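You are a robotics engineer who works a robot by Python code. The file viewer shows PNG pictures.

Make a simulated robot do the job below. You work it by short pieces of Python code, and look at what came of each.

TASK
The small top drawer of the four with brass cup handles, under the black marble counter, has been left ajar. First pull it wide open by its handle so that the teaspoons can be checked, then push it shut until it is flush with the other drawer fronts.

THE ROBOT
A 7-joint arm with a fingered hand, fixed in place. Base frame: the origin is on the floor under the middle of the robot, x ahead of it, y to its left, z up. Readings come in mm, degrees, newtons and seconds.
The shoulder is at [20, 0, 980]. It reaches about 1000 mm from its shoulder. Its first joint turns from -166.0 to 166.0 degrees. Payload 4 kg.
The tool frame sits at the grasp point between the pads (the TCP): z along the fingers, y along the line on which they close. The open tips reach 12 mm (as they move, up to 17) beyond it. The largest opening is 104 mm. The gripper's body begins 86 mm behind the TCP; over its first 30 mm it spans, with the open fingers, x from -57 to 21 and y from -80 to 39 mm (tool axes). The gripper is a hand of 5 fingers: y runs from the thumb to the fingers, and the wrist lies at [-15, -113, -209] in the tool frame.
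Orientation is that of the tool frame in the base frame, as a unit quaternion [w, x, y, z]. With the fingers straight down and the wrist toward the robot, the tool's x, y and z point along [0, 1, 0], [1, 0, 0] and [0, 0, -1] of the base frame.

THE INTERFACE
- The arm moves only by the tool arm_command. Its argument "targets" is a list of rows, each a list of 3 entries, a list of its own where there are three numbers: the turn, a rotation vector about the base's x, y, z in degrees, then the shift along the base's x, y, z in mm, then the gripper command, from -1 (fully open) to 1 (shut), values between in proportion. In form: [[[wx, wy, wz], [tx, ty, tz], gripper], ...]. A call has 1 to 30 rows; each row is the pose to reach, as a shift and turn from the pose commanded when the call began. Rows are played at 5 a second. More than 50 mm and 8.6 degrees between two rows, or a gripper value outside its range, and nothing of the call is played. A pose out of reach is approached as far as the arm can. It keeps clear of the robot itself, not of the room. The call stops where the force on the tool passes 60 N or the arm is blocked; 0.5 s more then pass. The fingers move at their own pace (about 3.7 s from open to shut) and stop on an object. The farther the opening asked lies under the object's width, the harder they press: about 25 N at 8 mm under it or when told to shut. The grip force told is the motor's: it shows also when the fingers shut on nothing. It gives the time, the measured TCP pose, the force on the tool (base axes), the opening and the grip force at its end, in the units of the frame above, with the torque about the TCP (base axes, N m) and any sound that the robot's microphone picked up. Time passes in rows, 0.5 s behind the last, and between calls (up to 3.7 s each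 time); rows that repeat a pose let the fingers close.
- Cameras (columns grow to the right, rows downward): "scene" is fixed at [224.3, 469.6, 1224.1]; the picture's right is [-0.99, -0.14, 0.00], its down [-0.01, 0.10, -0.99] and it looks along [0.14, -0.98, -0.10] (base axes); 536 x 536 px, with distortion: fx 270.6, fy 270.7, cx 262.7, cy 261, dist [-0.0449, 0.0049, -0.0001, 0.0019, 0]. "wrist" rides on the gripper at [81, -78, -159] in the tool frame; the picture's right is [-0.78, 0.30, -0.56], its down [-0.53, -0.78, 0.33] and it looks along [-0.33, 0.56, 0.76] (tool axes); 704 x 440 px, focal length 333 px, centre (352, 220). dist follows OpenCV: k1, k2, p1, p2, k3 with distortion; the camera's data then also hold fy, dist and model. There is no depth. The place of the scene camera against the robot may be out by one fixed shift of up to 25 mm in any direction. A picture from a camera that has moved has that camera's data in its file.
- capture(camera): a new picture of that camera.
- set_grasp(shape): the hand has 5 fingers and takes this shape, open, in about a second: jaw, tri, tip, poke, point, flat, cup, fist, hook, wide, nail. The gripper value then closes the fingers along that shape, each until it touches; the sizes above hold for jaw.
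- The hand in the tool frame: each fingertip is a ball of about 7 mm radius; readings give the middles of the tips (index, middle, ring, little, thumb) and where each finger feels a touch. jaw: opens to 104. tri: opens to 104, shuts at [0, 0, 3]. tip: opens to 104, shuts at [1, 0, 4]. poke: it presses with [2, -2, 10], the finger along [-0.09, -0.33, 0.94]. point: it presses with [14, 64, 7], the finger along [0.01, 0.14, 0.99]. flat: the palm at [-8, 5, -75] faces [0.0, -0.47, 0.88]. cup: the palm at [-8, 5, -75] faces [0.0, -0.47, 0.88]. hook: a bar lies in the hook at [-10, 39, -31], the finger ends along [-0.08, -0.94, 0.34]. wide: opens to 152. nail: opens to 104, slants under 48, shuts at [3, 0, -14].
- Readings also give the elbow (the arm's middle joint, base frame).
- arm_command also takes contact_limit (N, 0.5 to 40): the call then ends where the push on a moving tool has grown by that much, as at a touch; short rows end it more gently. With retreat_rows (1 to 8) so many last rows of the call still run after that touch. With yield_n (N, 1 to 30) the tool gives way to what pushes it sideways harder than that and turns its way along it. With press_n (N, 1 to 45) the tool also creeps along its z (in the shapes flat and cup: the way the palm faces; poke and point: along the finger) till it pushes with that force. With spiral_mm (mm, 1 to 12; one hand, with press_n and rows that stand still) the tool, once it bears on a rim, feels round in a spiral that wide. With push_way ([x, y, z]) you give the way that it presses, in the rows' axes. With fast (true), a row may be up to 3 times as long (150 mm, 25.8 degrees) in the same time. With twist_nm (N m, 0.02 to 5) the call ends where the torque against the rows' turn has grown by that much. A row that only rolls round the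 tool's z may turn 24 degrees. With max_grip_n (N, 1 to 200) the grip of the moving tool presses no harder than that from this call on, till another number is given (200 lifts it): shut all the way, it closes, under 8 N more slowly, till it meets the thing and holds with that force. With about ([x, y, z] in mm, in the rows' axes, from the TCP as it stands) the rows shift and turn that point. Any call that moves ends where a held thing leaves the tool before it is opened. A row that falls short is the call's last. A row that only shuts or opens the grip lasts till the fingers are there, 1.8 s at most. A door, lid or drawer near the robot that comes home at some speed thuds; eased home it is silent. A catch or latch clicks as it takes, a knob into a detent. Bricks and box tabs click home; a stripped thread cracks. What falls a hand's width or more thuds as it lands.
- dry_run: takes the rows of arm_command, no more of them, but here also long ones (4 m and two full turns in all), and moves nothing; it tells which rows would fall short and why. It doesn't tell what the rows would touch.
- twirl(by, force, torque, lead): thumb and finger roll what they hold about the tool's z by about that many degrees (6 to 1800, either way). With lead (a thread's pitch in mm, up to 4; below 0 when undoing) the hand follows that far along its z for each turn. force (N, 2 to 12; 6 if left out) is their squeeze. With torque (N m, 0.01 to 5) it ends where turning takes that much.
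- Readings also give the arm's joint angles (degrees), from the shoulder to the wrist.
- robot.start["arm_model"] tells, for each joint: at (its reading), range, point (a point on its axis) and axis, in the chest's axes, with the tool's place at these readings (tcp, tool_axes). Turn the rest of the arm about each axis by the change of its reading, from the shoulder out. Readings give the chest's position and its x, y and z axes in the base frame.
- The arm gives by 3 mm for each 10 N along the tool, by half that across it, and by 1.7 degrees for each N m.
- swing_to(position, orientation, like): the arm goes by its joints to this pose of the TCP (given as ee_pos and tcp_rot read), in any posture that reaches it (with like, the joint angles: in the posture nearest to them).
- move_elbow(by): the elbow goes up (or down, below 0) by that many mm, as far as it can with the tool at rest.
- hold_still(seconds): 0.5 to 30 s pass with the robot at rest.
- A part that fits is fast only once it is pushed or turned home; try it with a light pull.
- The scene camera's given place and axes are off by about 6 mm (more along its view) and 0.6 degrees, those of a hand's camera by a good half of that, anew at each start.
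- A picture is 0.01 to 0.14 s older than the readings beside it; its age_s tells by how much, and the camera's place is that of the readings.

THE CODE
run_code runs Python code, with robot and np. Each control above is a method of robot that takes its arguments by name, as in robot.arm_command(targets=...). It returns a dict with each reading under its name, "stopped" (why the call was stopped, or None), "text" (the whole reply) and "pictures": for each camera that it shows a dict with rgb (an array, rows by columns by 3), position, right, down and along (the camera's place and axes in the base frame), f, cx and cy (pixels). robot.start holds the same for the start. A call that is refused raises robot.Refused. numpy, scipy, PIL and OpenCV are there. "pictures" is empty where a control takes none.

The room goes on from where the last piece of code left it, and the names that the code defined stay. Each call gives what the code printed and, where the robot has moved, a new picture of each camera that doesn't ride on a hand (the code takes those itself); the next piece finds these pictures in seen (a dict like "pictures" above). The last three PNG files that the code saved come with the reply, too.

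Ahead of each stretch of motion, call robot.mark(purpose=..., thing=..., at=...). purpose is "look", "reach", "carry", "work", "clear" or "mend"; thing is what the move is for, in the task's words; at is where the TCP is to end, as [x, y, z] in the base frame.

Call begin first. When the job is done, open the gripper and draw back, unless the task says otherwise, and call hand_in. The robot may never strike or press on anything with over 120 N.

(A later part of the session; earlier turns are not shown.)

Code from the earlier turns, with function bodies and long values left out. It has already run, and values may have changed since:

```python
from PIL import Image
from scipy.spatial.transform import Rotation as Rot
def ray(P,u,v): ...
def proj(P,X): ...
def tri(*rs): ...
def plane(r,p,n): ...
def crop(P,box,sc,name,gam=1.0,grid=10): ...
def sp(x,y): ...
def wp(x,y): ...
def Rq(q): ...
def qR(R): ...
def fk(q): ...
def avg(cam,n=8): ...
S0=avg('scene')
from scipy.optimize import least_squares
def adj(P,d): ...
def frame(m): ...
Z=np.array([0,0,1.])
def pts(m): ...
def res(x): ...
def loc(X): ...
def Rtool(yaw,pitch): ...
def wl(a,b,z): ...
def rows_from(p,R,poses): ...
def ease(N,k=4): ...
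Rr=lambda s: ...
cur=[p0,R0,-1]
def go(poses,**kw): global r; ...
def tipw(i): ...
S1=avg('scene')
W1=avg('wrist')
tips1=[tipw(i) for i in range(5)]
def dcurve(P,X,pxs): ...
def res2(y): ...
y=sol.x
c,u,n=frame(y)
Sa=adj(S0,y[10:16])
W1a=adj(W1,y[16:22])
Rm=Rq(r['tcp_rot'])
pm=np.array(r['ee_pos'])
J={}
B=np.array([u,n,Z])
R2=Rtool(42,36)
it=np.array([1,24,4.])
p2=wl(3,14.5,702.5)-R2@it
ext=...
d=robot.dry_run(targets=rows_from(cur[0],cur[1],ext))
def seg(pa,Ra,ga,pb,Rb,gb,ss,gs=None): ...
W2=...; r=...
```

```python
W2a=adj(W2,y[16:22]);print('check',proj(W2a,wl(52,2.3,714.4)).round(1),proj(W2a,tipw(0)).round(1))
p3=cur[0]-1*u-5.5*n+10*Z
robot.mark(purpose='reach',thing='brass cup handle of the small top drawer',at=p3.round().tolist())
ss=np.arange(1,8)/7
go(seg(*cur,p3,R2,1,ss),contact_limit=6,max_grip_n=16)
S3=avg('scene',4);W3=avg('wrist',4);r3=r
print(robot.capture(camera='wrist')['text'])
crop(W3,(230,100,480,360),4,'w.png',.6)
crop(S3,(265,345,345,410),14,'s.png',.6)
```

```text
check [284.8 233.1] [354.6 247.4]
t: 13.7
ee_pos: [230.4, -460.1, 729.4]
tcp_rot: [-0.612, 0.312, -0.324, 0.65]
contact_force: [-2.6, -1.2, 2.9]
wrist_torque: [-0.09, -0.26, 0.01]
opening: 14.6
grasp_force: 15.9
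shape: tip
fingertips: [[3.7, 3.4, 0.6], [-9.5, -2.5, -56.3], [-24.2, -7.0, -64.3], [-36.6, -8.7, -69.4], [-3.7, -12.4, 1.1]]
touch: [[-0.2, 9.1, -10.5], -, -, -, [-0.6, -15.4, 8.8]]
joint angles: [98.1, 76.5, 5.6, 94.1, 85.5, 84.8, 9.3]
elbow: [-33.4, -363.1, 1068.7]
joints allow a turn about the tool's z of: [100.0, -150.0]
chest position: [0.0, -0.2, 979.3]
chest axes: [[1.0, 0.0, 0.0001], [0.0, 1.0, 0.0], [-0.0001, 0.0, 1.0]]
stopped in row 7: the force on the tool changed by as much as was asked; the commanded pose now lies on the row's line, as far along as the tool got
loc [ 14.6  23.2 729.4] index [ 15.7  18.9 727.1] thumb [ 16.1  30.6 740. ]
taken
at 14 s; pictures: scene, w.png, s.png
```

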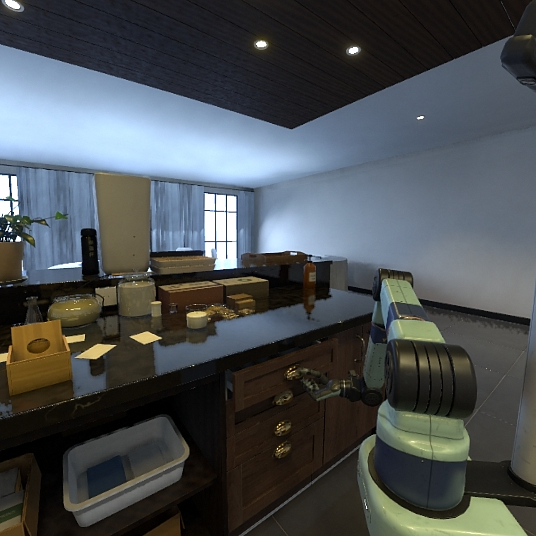

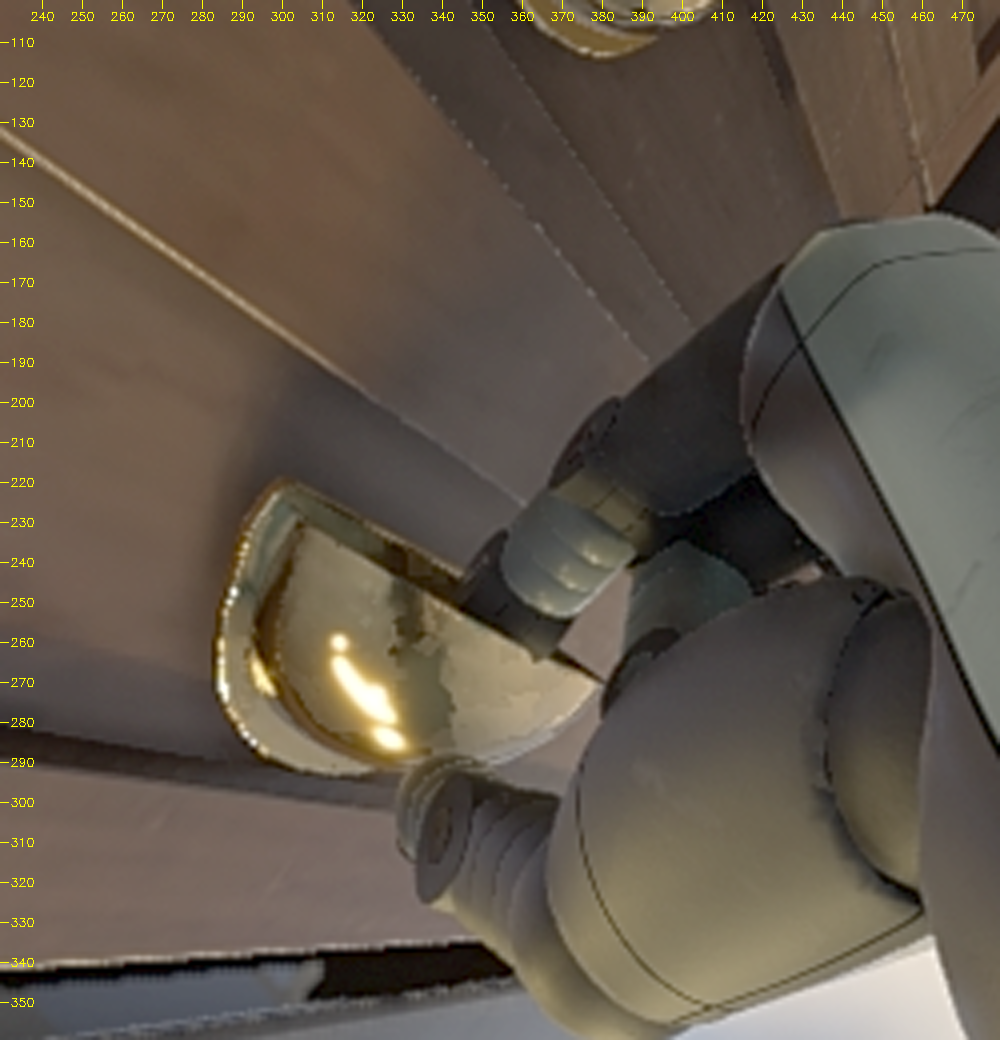

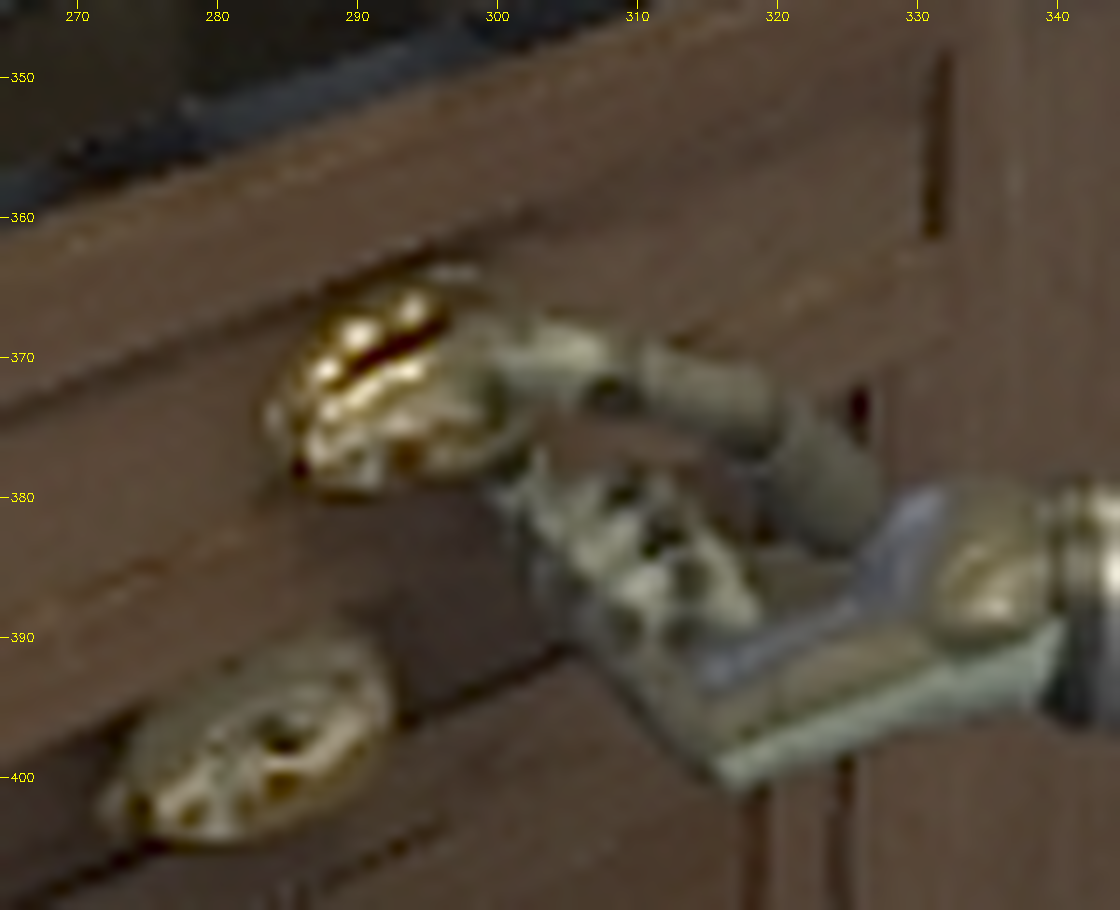

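```python
pg=p3.copy();cur[:]=[pg.copy(),R2,1]
p4=pg+320*n
robot.mark(purpose='work',thing='small top drawer: pull it wide open by its handle',at=p4.round().tolist())
go(seg(*cur,p4,R2,1,ease(30,2)),contact_limit=18)
print('force u,n,z',(B@np.array(r['contact_force'])).round(1),'pulled',(np.array(r['ee_pos'])-r3['ee_pos'])@n)
S4=avg('scene',4);W4=avg('wrist',4);r4=r
Image.fromarray(W4['rgb']).resize((1408,880),Image.BICUBIC).save('w.png')
crop(S4,(200,310,440,536),5,'s.png',.6,20)
```

```text
t: 26.9
ee_pos: [7.1, -235.0, 728.6]
tcp_rot: [-0.611, 0.313, -0.32, 0.653]
contact_force: [-1.6, -7.6, 3.2]
wrist_torque: [-0.39, -0.36, 0.11]
opening: 8.3
grasp_force: 16.0
shape: tip
fingertips: [[3.4, 4.2, 1.4], [-8.2, -3.1, -58.2], [-24.9, -3.3, -66.0], [-37.0, -4.8, -71.4], [-4.5, -10.7, 1.9]]
touch: [[1.1, 9.0, -8.9], -, -, -, [-1.1, -15.4, 11.2]]
joint angles: [121.4, 78.9, -17.0, 110.9, 55.8, 98.8, -17.9]
elbow: [-173.6, -315.5, 1054.0]
joints allow a turn about the tool's z of: [80.0, -100.0]
chest position: [0.1, -0.3, 979.3]
chest axes: [[1.0, 0.0, 0.0], [0.0, 1.0, 0.0001], [0.0, -0.0001, 1.0]]
loc [ 14.5 340.3 728.6] index [ 14.6 335.3 726.1] thumb [ 14.3 347.1 738.2]
force u,n,z [ 6.5 -4.3  3.2] pulled 317.06922495341234
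at 27 s; pictures: scene, w.png, s.png
```

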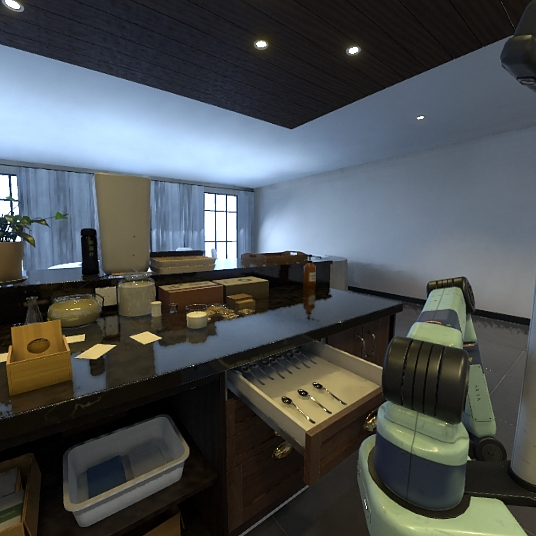

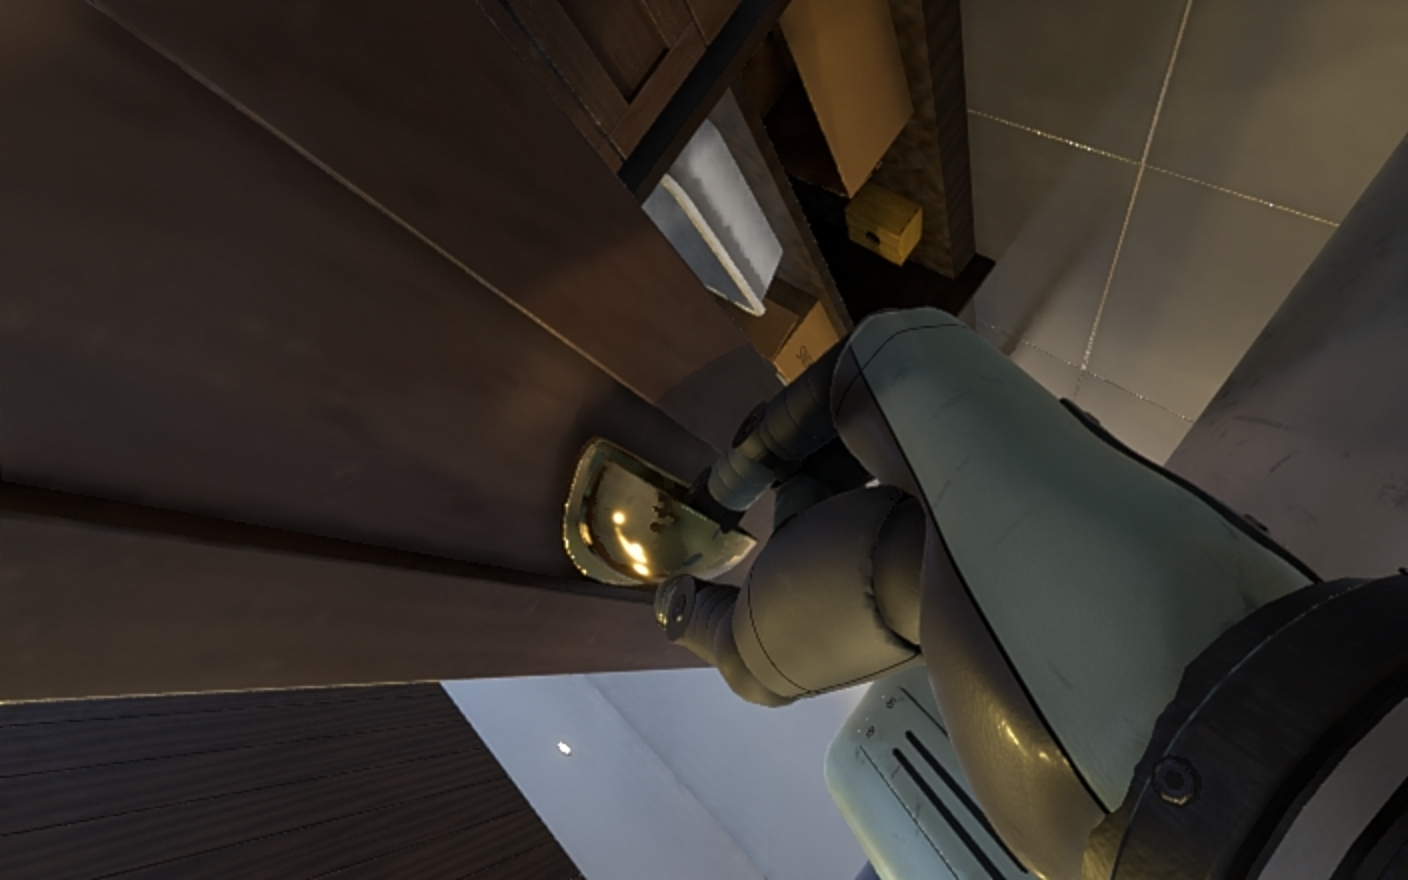

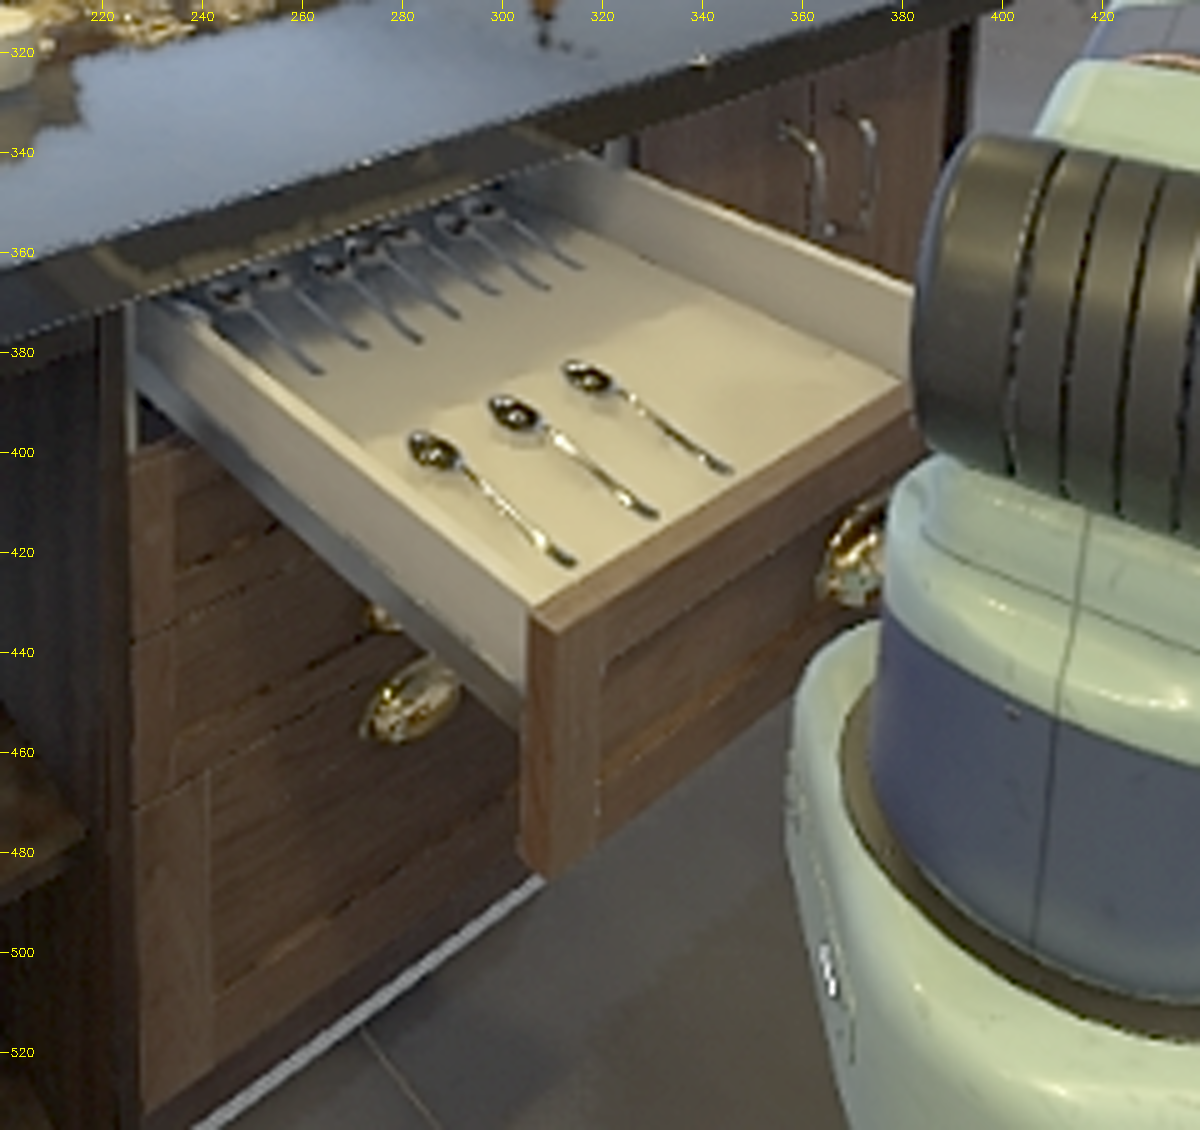

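```python
W4a=adj(W4,y[16:22])
print('front corner',loc(plane(ray(Sa,310.5,436),[0,0,y[4]],Z)).round(1))
for px in [(412,385),(414,375),(425,355),(436,341),(430,417),(583,231),(700,70)]:
    o,d=ray(W4a,*px);print(px,[(loc(plane((o,d),wl(a,0,0),u)).round(),plane((o,d),wl(a,0,0),u).round()) for a in (-120,-160)])
for yw in (42,50):
    Rx=Rtool(yw,36)
    ext=[(pg+n*s,Rx,1) for s in (330,340,345,350,355,360,370,380)]
    print(robot.dry_run(targets=rows_from(cur[0],cur[1],ext))['text'].split('\n')[0])
crop(W4,(300,200,560,440),4,'w.png',.55)
```

```text
front corner [-244.7  316.4  790.4]
(412, 385) [(array([-120.,  389.,  783.]), array([  68., -105.,  783.])), (array([-160.,  386.,  794.]), array([ 99., -80., 794.]))]
(414, 375) [(array([-120.,  386.,  775.]), array([  70., -108.,  775.])), (array([-160.,  382.,  785.]), array([101., -82., 785.]))]
(425, 355) [(array([-120.,  384.,  756.]), array([  72., -109.,  756.])), (array([-160.,  380.,  764.]), array([103., -84., 764.]))]
(436, 341) [(array([-120.,  384.,  741.]), array([  72., -109.,  741.])), (array([-160.,  380.,  747.]), array([103., -84., 747.]))]
(430, 417) [(array([-120.,  414.,  792.]), array([ 50., -88., 792.])), (array([-160.,  414.,  804.]), array([ 79., -60., 804.]))]
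(583, 231) [(array([-120.,  424.,  599.]), array([ 44., -81., 599.])), (array([-160.,  425.,  586.]), array([ 71., -52., 586.]))]
(700, 70) [(array([-120.,  423.,  442.]), array([ 44., -81., 442.])), (array([-160.,  424.,  408.]), array([ 72., -52., 408.]))]
every row is in reach
every row is in reach
at 27 s; pictures: scene, w.png
```

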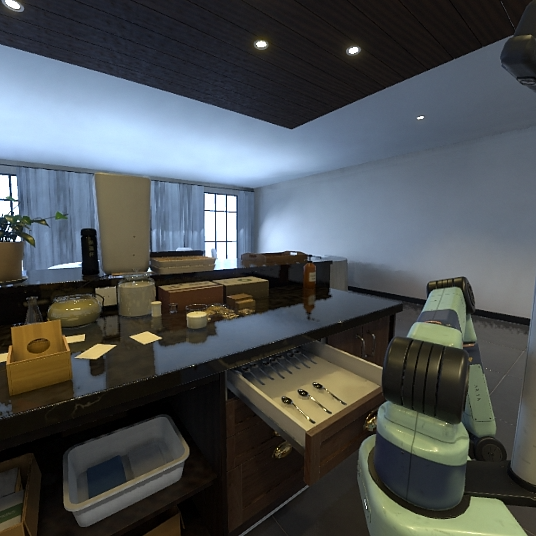

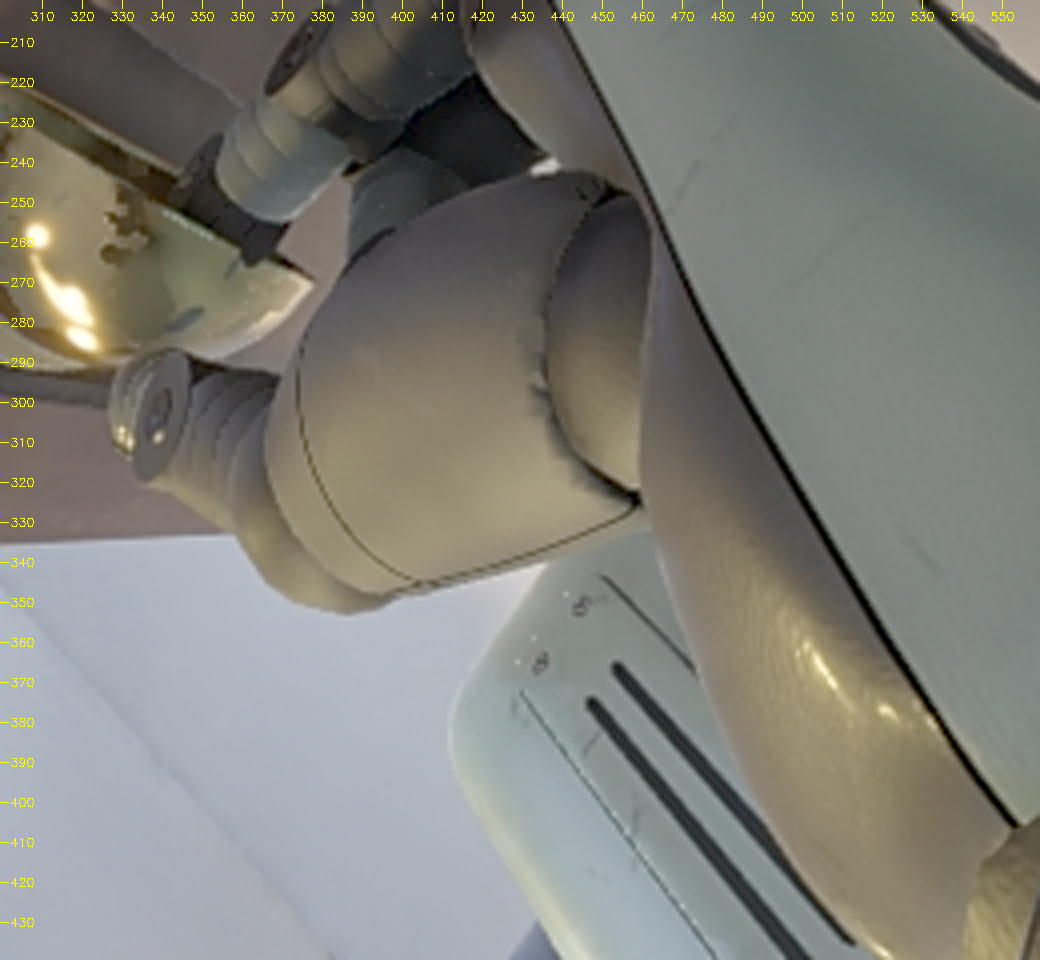

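```python
p5=pg+360*n+.7*u
robot.mark(purpose='work',thing='small top drawer: pull it wide open by its handle',at=p5.round().tolist())
go(seg(*cur,p5,R2,1,np.arange(1,11)/10),contact_limit=9)
print('force u,n,z',(B@np.array(r['contact_force'])).round(1),'pulled',(np.array(r['ee_pos'])-r3['ee_pos'])@n)
S5=avg('scene',4);W5=avg('wrist',4);r5=r
Image.fromarray(W5['rgb']).resize((1408,880),Image.BICUBIC).save('w.png')
crop(S5,(200,310,440,536),5,'s.png',.6,20)
```

```text
t: 29.2
ee_pos: [-20.3, -207.5, 728.7]
tcp_rot: [-0.611, 0.314, -0.319, 0.653]
contact_force: [3.0, -11.2, 1.3]
wrist_torque: [-0.44, -0.36, 0.08]
opening: 8.8
grasp_force: 15.5
shape: tip
fingertips: [[3.4, 4.2, 1.4], [-8.2, -3.1, -58.2], [-24.9, -3.3, -66.0], [-37.0, -4.8, -71.4], [-3.2, -11.0, 2.0]]
touch: [[1.8, 10.3, -9.9], -, -, -, [-0.6, -13.6, 11.1]]
joint angles: [124.8, 79.9, -20.2, 110.2, 51.4, 100.2, -20.6]
elbow: [-191.3, -308.9, 1047.3]
joints allow a turn about the tool's z of: [80.0, -80.0]
chest position: [0.0, -0.2, 979.3]
chest axes: [[1.0, 0.0, 0.0001], [0.0, 1.0, 0.0], [-0.0001, 0.0, 1.0]]
loc [ 14.6 379.1 728.7] index [ 14.7 374.1 726.2] thumb [ 15.4 385.1 738.6]
force u,n,z [  5.8 -10.1   1.3] pulled 355.8893788303852
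at 29 s; pictures: scene, w.png, s.png
```

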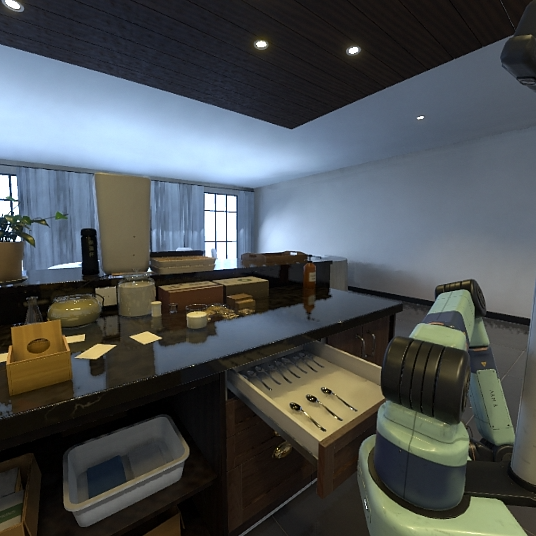

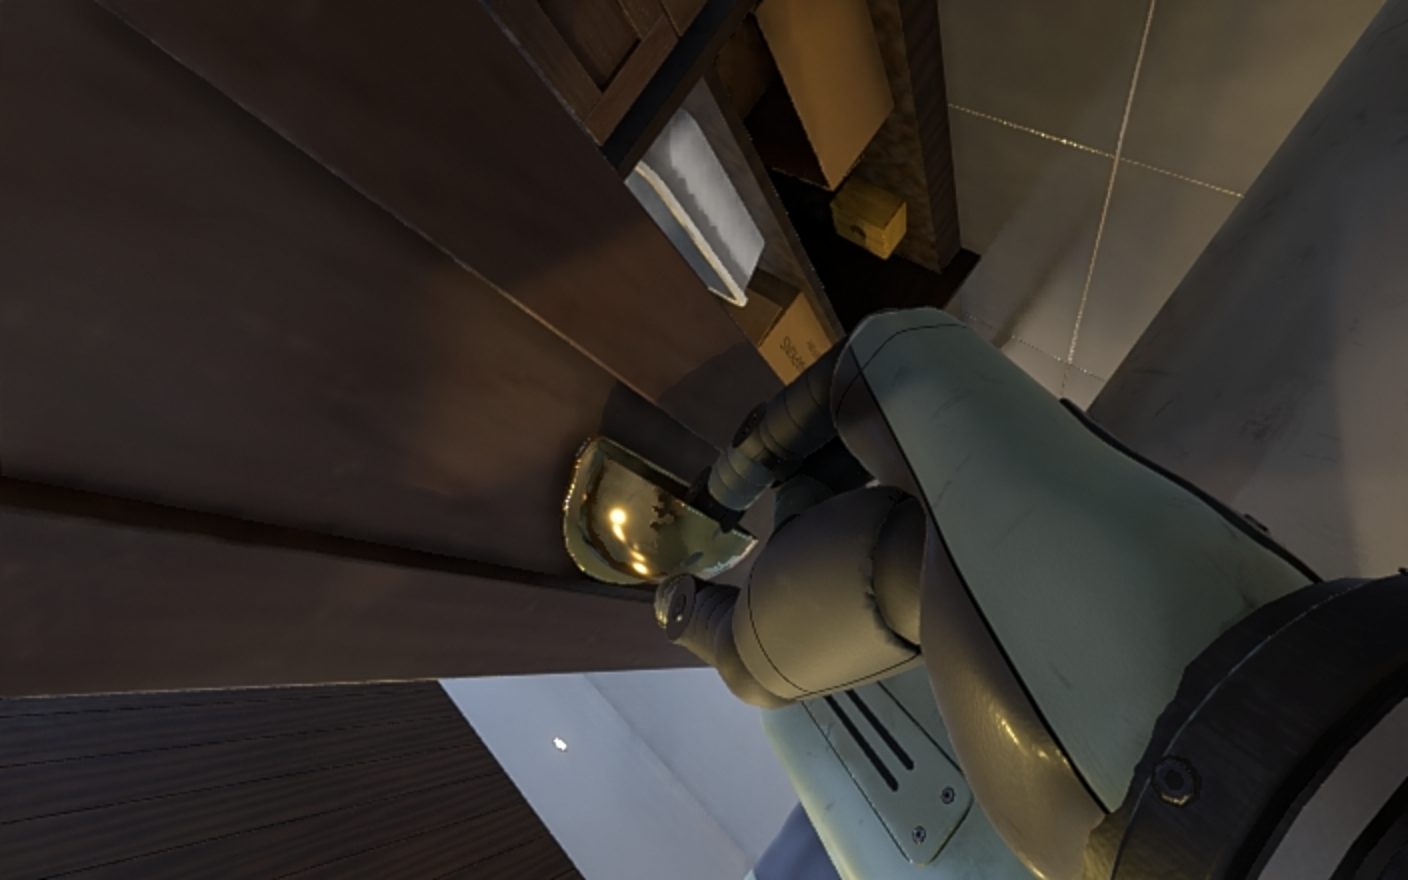

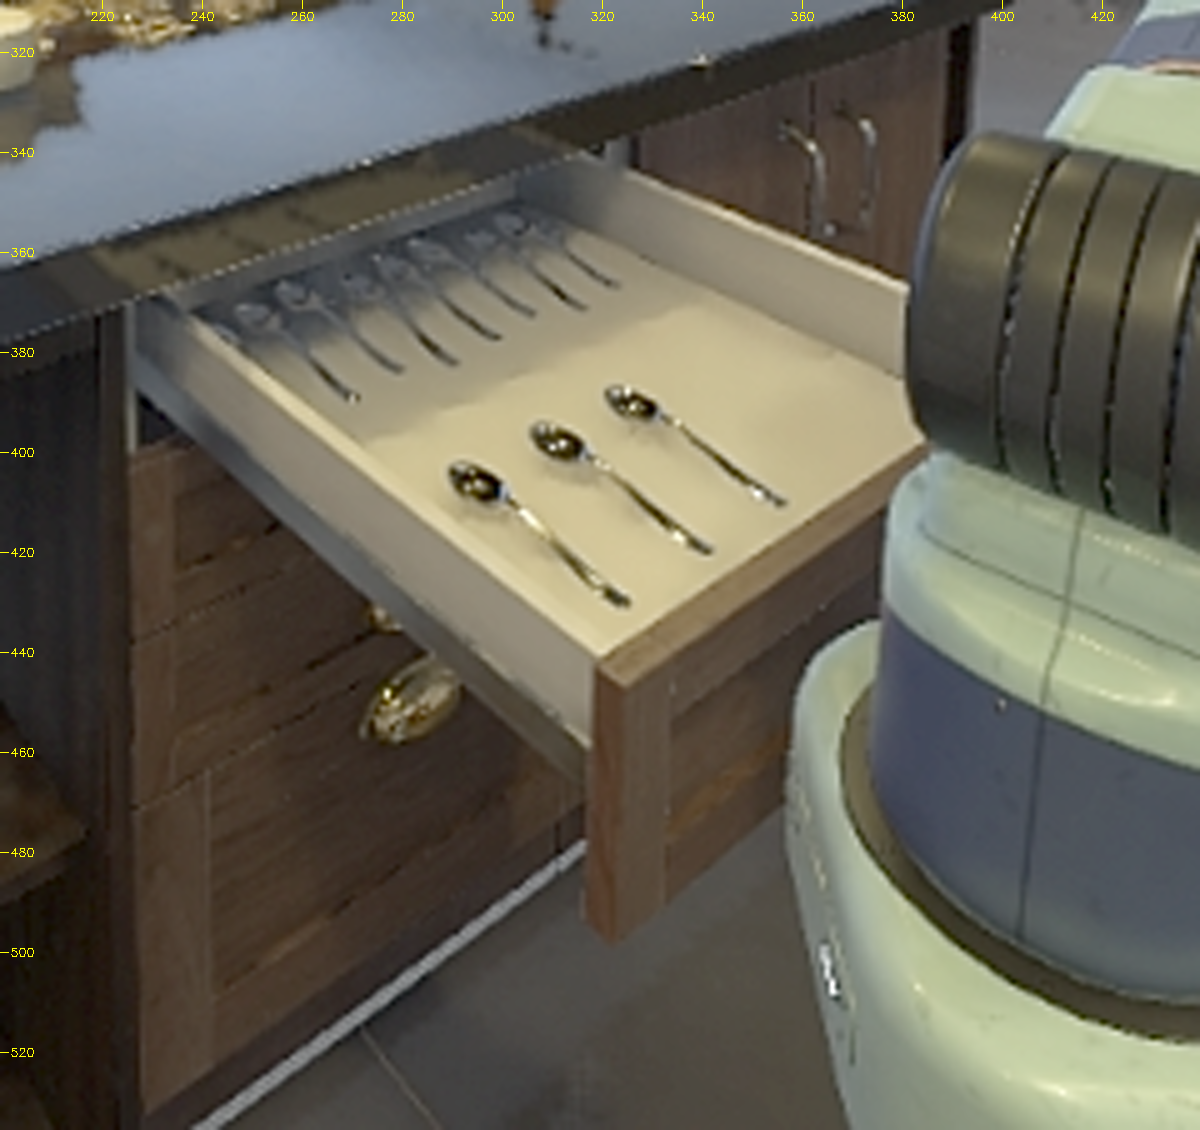

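```python
robot.hold_still(seconds=1.0)
p6=pg-32*n+1.5*u;p7=pg-68*n+1.5*u
robot.mark(purpose='work',thing='small top drawer: push it shut',at=(pg-59*n+1.5*u).round().tolist())
go(seg(*cur,p6,R2,1,ease(30,3)))
print('force u,n,z',(B@np.array(r['contact_force'])).round(1))
if not r['stopped']:
    go(seg(*cur,p7,R2,1,np.cumsum([4,4,4,4,3,3,2,2,2,2,2,2,2])/36),contact_limit=12)
    print('force u,n,z',(B@np.array(r['contact_force'])).round(1))
S6=avg('scene',4);W6=avg('wrist',4);r6=r
crop(W6,(0,0,704,440),2,'w.png',.65,40)
crop(S6,(215,320,365,470),8,'s.png',.6)
```

```text
t: 36.5
ee_pos: [253.4, -480.4, 730.0]
tcp_rot: [-0.613, 0.313, -0.324, 0.649]
contact_force: [-3.1, 3.3, 0.3]
wrist_torque: [-0.1, -0.29, 0.05]
opening: 8.2
grasp_force: 16.1
shape: tip
fingertips: [[5.6, 0.4, -0.2], [-8.2, -3.1, -58.2], [-24.9, -3.3, -66.0], [-37.0, -4.8, -71.4], [-4.7, -10.8, 1.9]]
touch: [[4.2, 8.5, -13.3], -, -, -, [-3.3, -14.7, 10.1]]
joint angles: [96.3, 77.3, 7.3, 90.3, 86.6, 83.0, 12.4]
elbow: [-20.2, -366.6, 1066.4]
joints allow a turn about the tool's z of: [90.0, -150.0]
chest position: [0.0, -0.1, 979.3]
chest axes: [[1.0, 0.0, 0.0001], [0.0, 1.0, -0.0001], [-0.0001, 0.0001, 1.0]]
loc [ 12.6  -7.4 730. ] index [ 16.7 -11.2 729.6] thumb [ 12.3  -0.5 739.8]
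force u,n,z [-0.1  4.5  0.3]
t: 39.8
ee_pos: [274.1, -503.8, 728.0]
tcp_rot: [-0.614, 0.312, -0.324, 0.648]
contact_force: [-3.8, 0.3, -0.8]
wrist_torque: [-0.13, -0.25, 0.09]
opening: 4.0
grasp_force: 15.6
shape: tip
fingertips: [[3.8, -1.5, -0.7], [-8.2, -3.1, -58.2], [-24.9, -3.3, -66.0], [-37.0, -4.8, -71.4], [-8.2, -13.0, 2.2]]
touch: [[2.0, 5.2, -12.9], -, -, -, [-5.1, -16.2, 11.7]]
joint angles: [94.4, 78.5, 8.5, 85.8, 87.9, 81.4, 15.5]
elbow: [-10.5, -371.2, 1055.1]
joints allow a turn about the tool's z of: [90.0, -150.0]
chest position: [0.0, -0.2, 979.3]
chest axes: [[1.0, 0.0, 0.0001], [0.0, 1.0, 0.0], [-0.0001, 0.0, 1.0]]
heard: click
stopped in row 13: the force on the tool changed by as much as was asked; the commanded pose now lies on the row's line, as far along as the tool got
loc [ 14.4 -38.6 728. ] index [ 18.1 -40.  728.8] thumb [ 12.3 -28.6 739.7]
force u,n,z [ 2.5  2.9 -0.8]
at 40 s; pictures: scene, w.png, s.png
```

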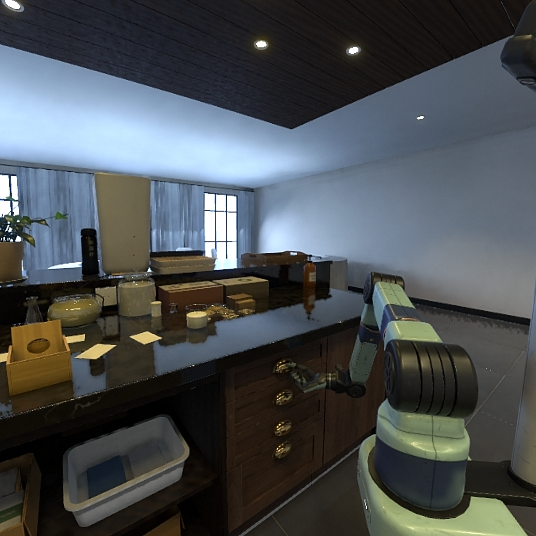

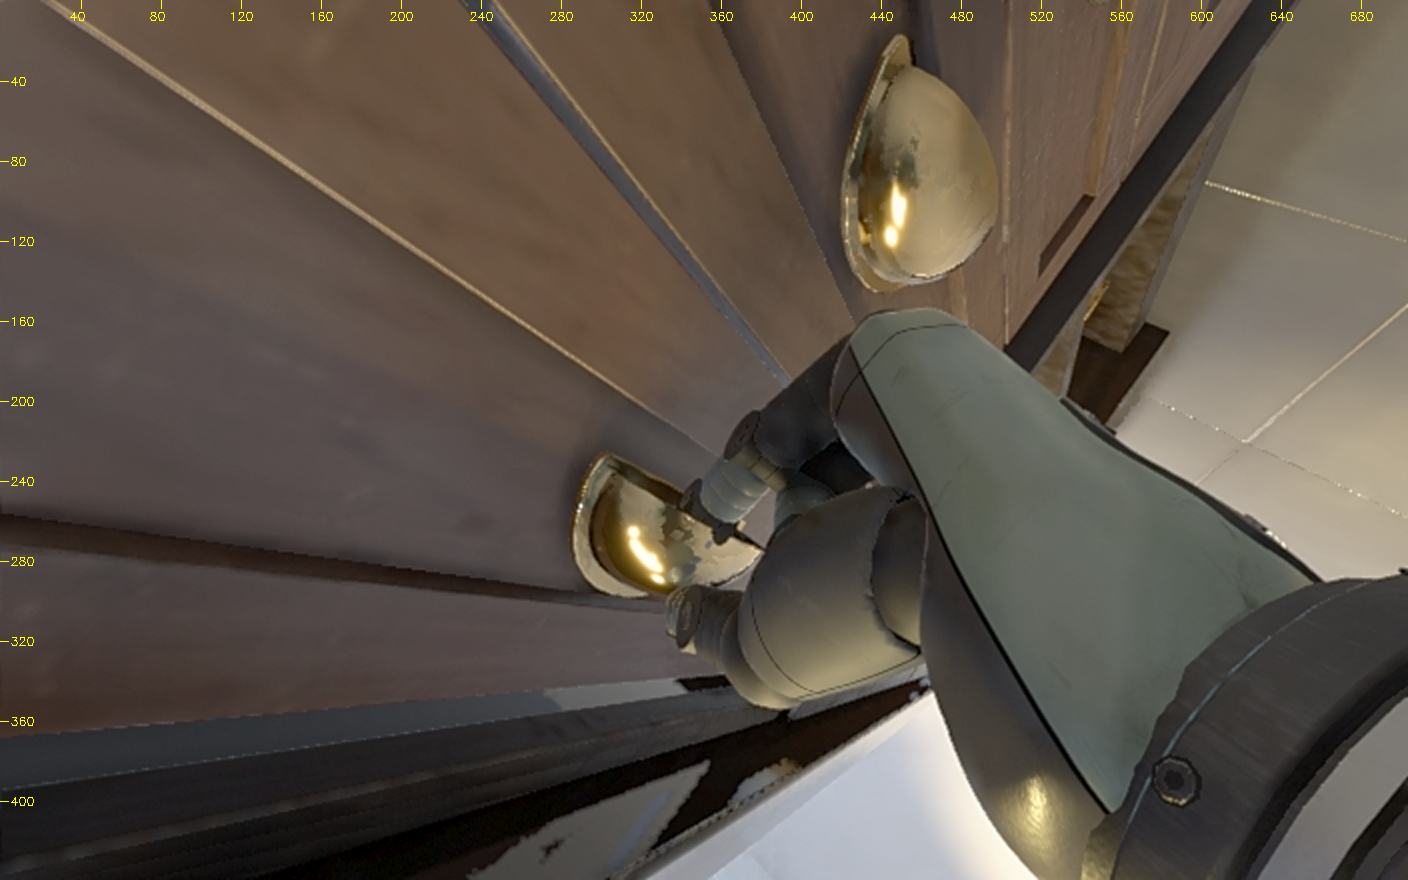

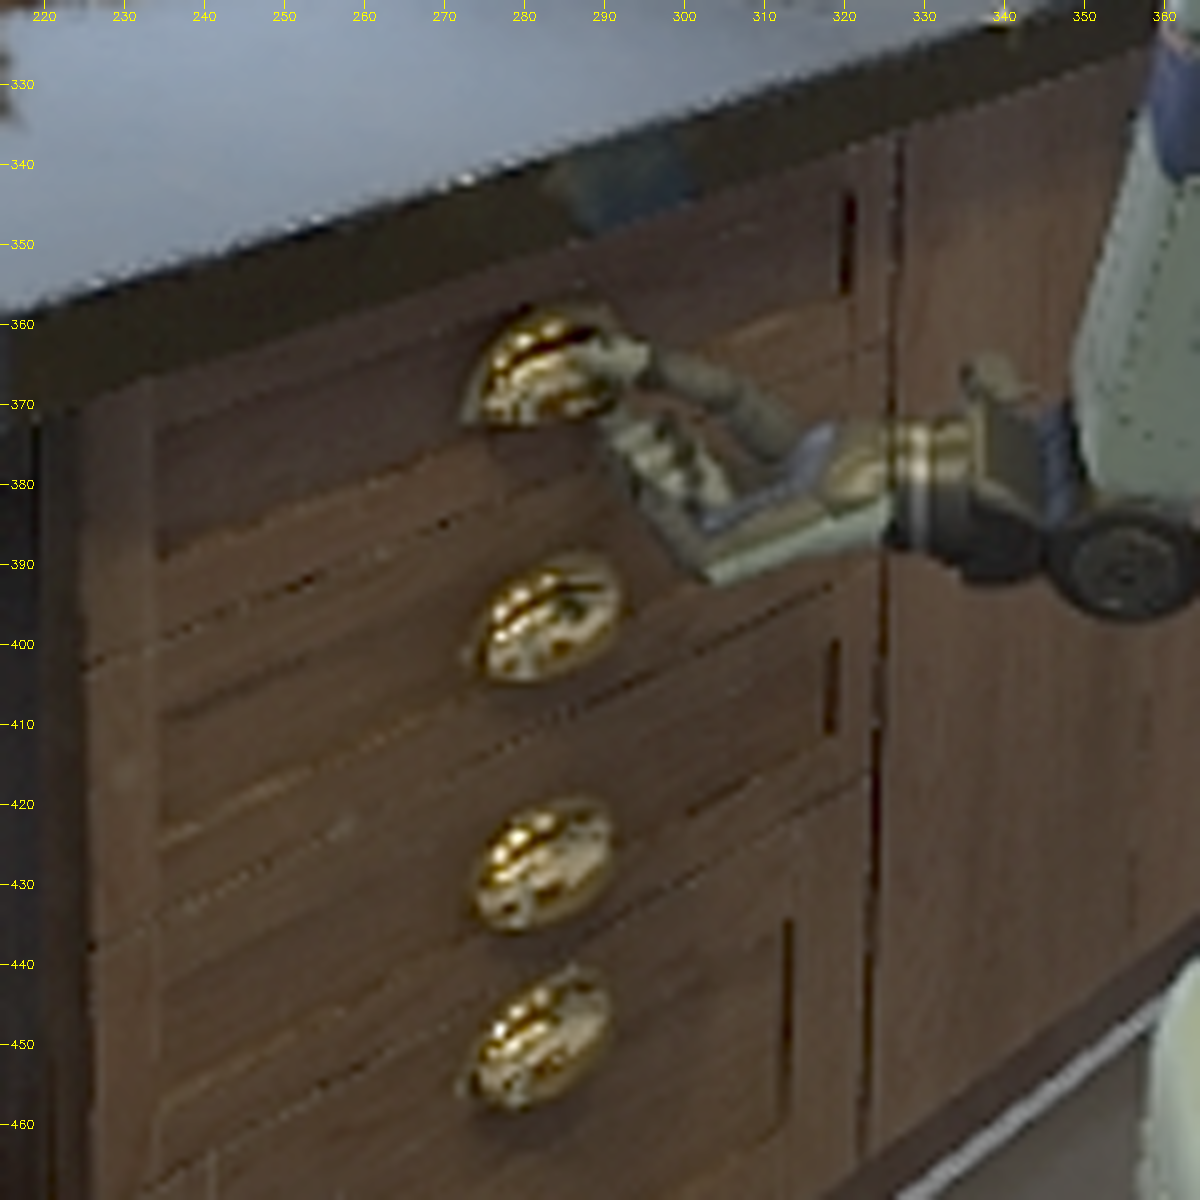

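```python
p8=p2-60*n-2*Z;p9=p8+150*n+25*u+10*Z
robot.mark(purpose='clear',thing='brass cup handle of the small top drawer',at=p9.round().tolist())
go(seg(*cur,p8,R2,.35,[0.02,.06,.15,.3,.5,.7,.87,1],[.3,.6,.9,1,1,1,1,1]))
ok=(not r['stopped']) and loc(tipw(0))[2]<705 and 'touch:' not in r['text']
print(ok)
if ok:
    ss=ease(14,4)
    ps=[(p8+150*n*s+(25*u+10*Z)*s*s,R2,.35-1.35*min(1,(i+1)/12)) for i,s in enumerate(ss)]
    go(ps)
S7=avg('scene',6);W7=avg('wrist',6)
crop(W7,(0,0,704,440),2,'w.png',.65,40)
crop(S7,(215,320,365,470),8,'s.png',.6)
```

```text
t: 42.6
ee_pos: [270.6, -499.3, 716.0]
tcp_rot: [-0.611, 0.314, -0.333, 0.646]
contact_force: [0.7, 1.0, 1.0]
wrist_torque: [-0.02, -0.02, 0.01]
opening: 33.3
grasp_force: 0.1
shape: tip
fingertips: [[-0.3, 24.2, 4.4], [-8.1, -3.9, -47.7], [-23.9, -6.2, -55.4], [-36.4, -8.5, -61.9], [2.1, -21.7, 2.9]]
joint angles: [94.5, 79.0, 8.0, 86.5, 88.0, 80.8, 14.9]
elbow: [-10.1, -370.5, 1050.4]
joints allow a turn about the tool's z of: [90.0, -150.0]
chest position: [0.1, -0.2, 979.3]
chest axes: [[1.0, 0.0, 0.0], [0.0, 1.0, 0.0], [0.0, 0.0, 1.0]]
loc [ 13.7 -32.9 716. ] index [  1.6 -45.8 698.9] thumb [ 22.1 -26.7 735.3]
True
t: 45.9
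ee_pos: [149.0, -411.2, 728.1]
tcp_rot: [-0.609, 0.313, -0.335, 0.647]
contact_force: [-0.5, 0.4, -0.5]
wrist_torque: [0.02, 0.01, 0.0]
opening: 103.2
grasp_force: 0.0
shape: tip
fingertips: [[0.4, 58.0, 2.1], [-8.1, -3.9, -47.7], [-23.9, -6.2, -55.4], [-36.4, -8.5, -61.9], [-0.1, -59.2, 2.0]]
joint angles: [105.3, 75.0, -0.3, 100.7, 78.0, 89.5, 4.4]
elbow: [-76.0, -354.2, 1077.1]
joints allow a turn about the tool's z of: [100.0, -150.0]
chest position: [0.1, -0.2, 979.3]
chest axes: [[1.0, 0.0, 0.0], [0.0, 1.0, 0.0], [0.0, 0.0, 1.0]]
loc [ 37.9 115.3 728.1] index [ 14.6  88.7 682. ] thumb [ 59.7 139.7 777.5]
at 46 s; pictures: scene, w.png, s.png
```

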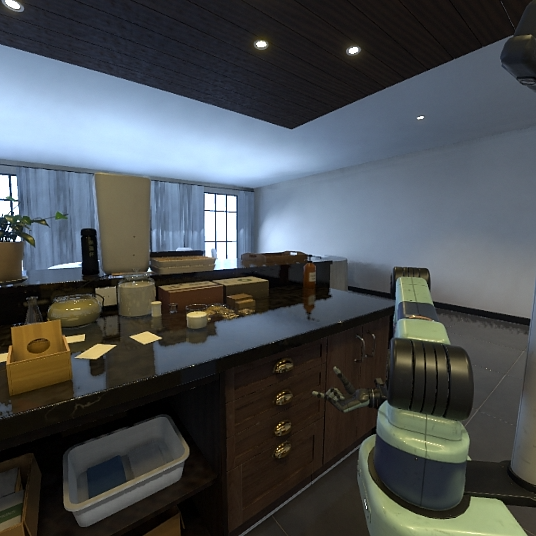

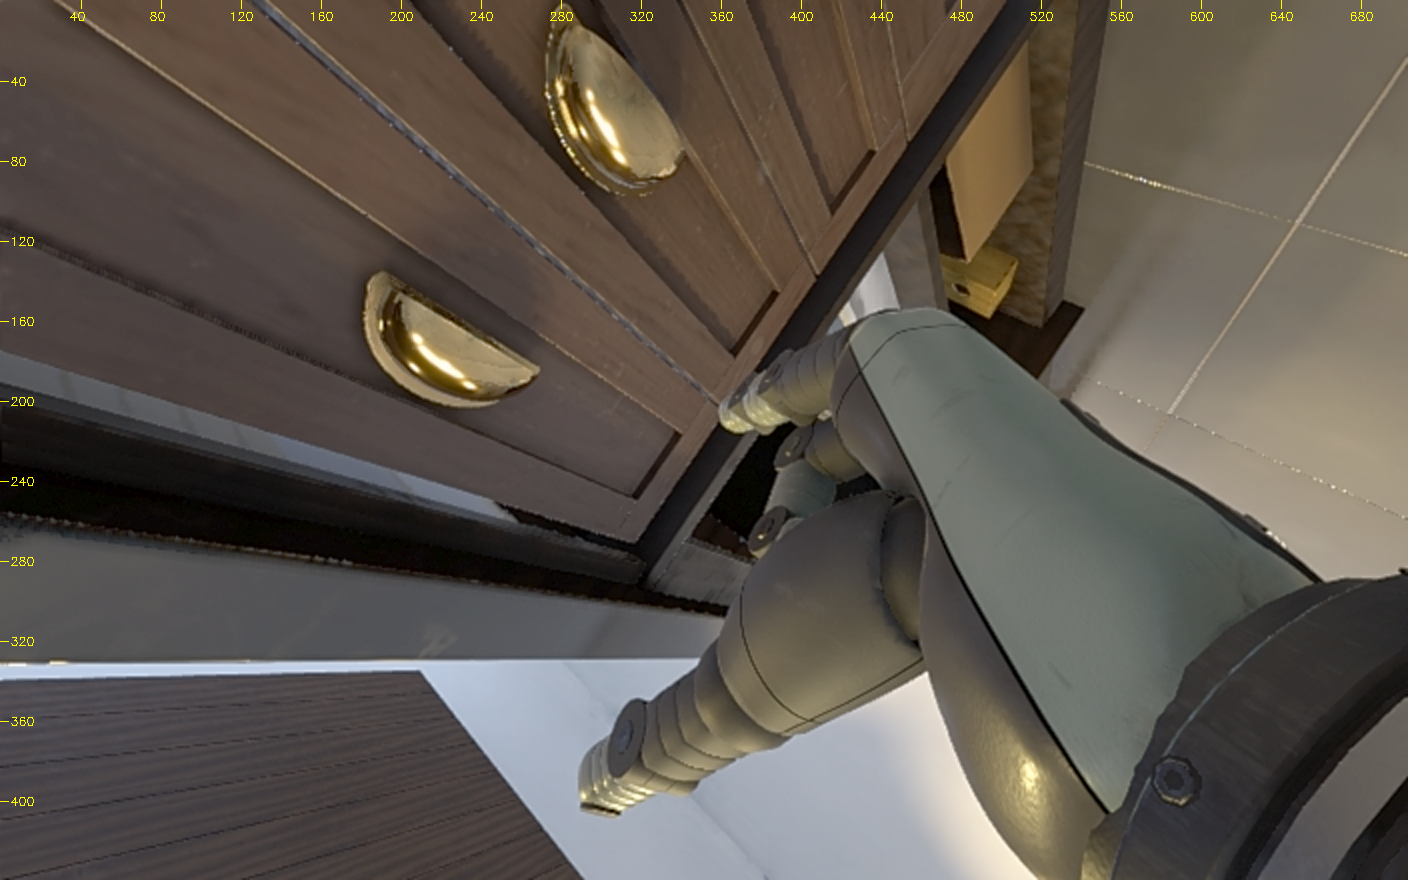

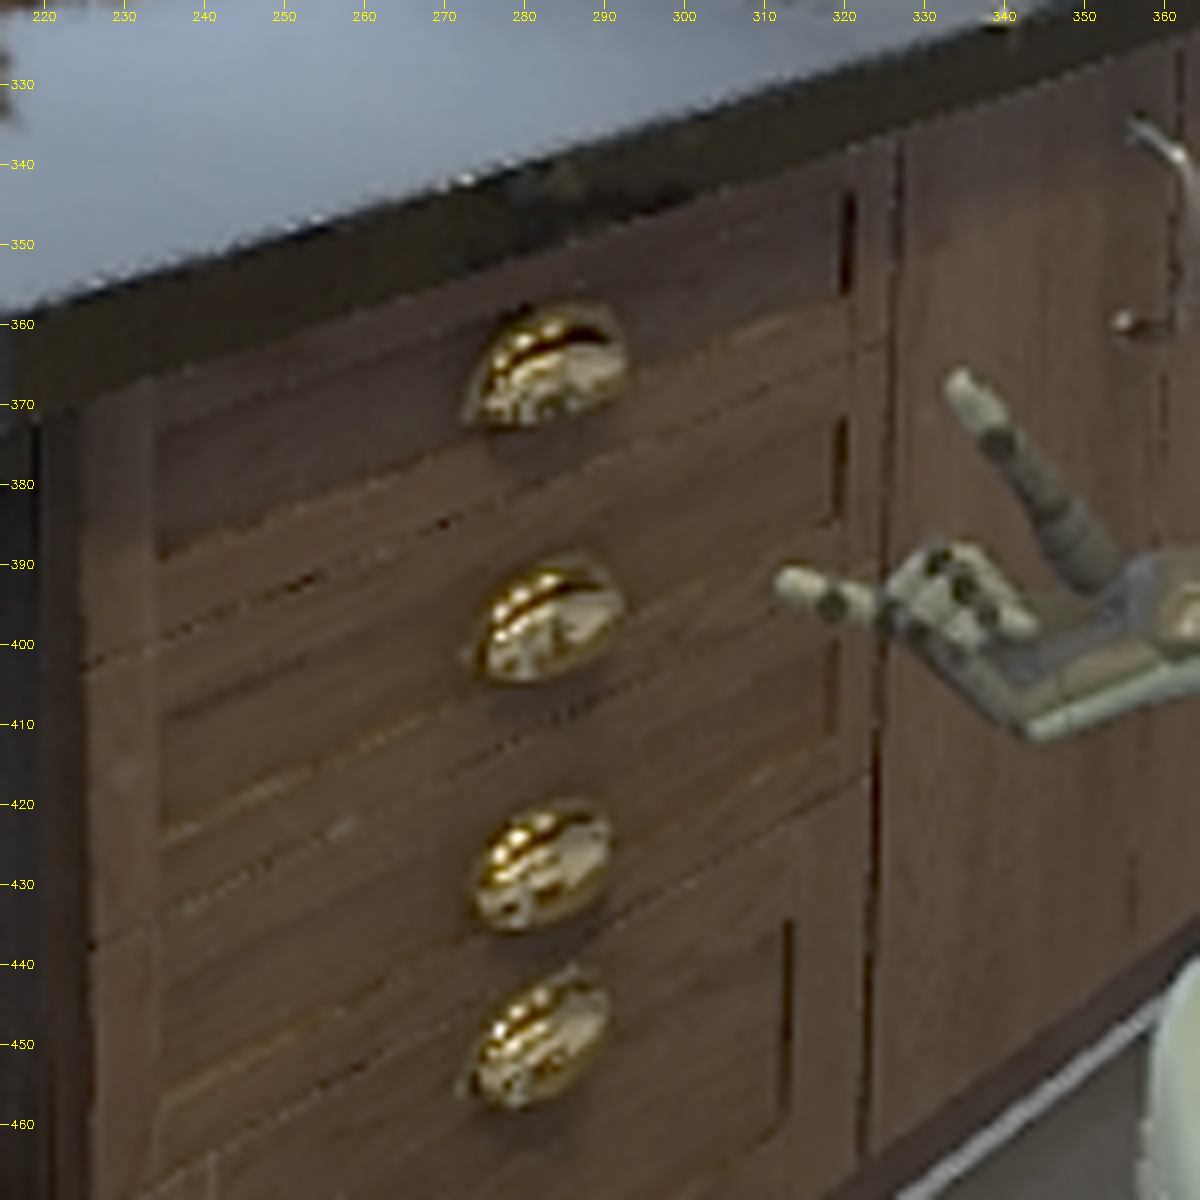

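```python
W7a=adj(W7,y[16:22]);g=W7['rgb'][:,:,0].astype(np.float32)
from scipy.ndimage import map_coordinates
bs=np.arange(-70,-48,.1)
for z in (780,765,750,735,720,705,690,640,620,600,580,560,520,490,460):
    U=np.array([proj(W7a,wl(-y[3],b,z)) for b in bs]);v=map_coordinates(g,[U[:,1],U[:,0]],order=3)
    print(z,round(bs[np.argmin(np.gradient(v))],1))
Image.fromarray(np.hstack([S0['rgb'][160:,:400],S7['rgb'][160:,:400]])).resize((1600,752),Image.BICUBIC).save('cmp.png')
```

```text
780 -55.8
765 -55.9
750 -56.0
735 -56.3
720 -56.2
705 -55.9
690 -56.0
640 -58.3
620 -55.8
600 -55.9
580 -56.0
560 -55.8
520 -55.7
490 -55.6
460 -55.3
at 46 s; pictures: cmp.png
```

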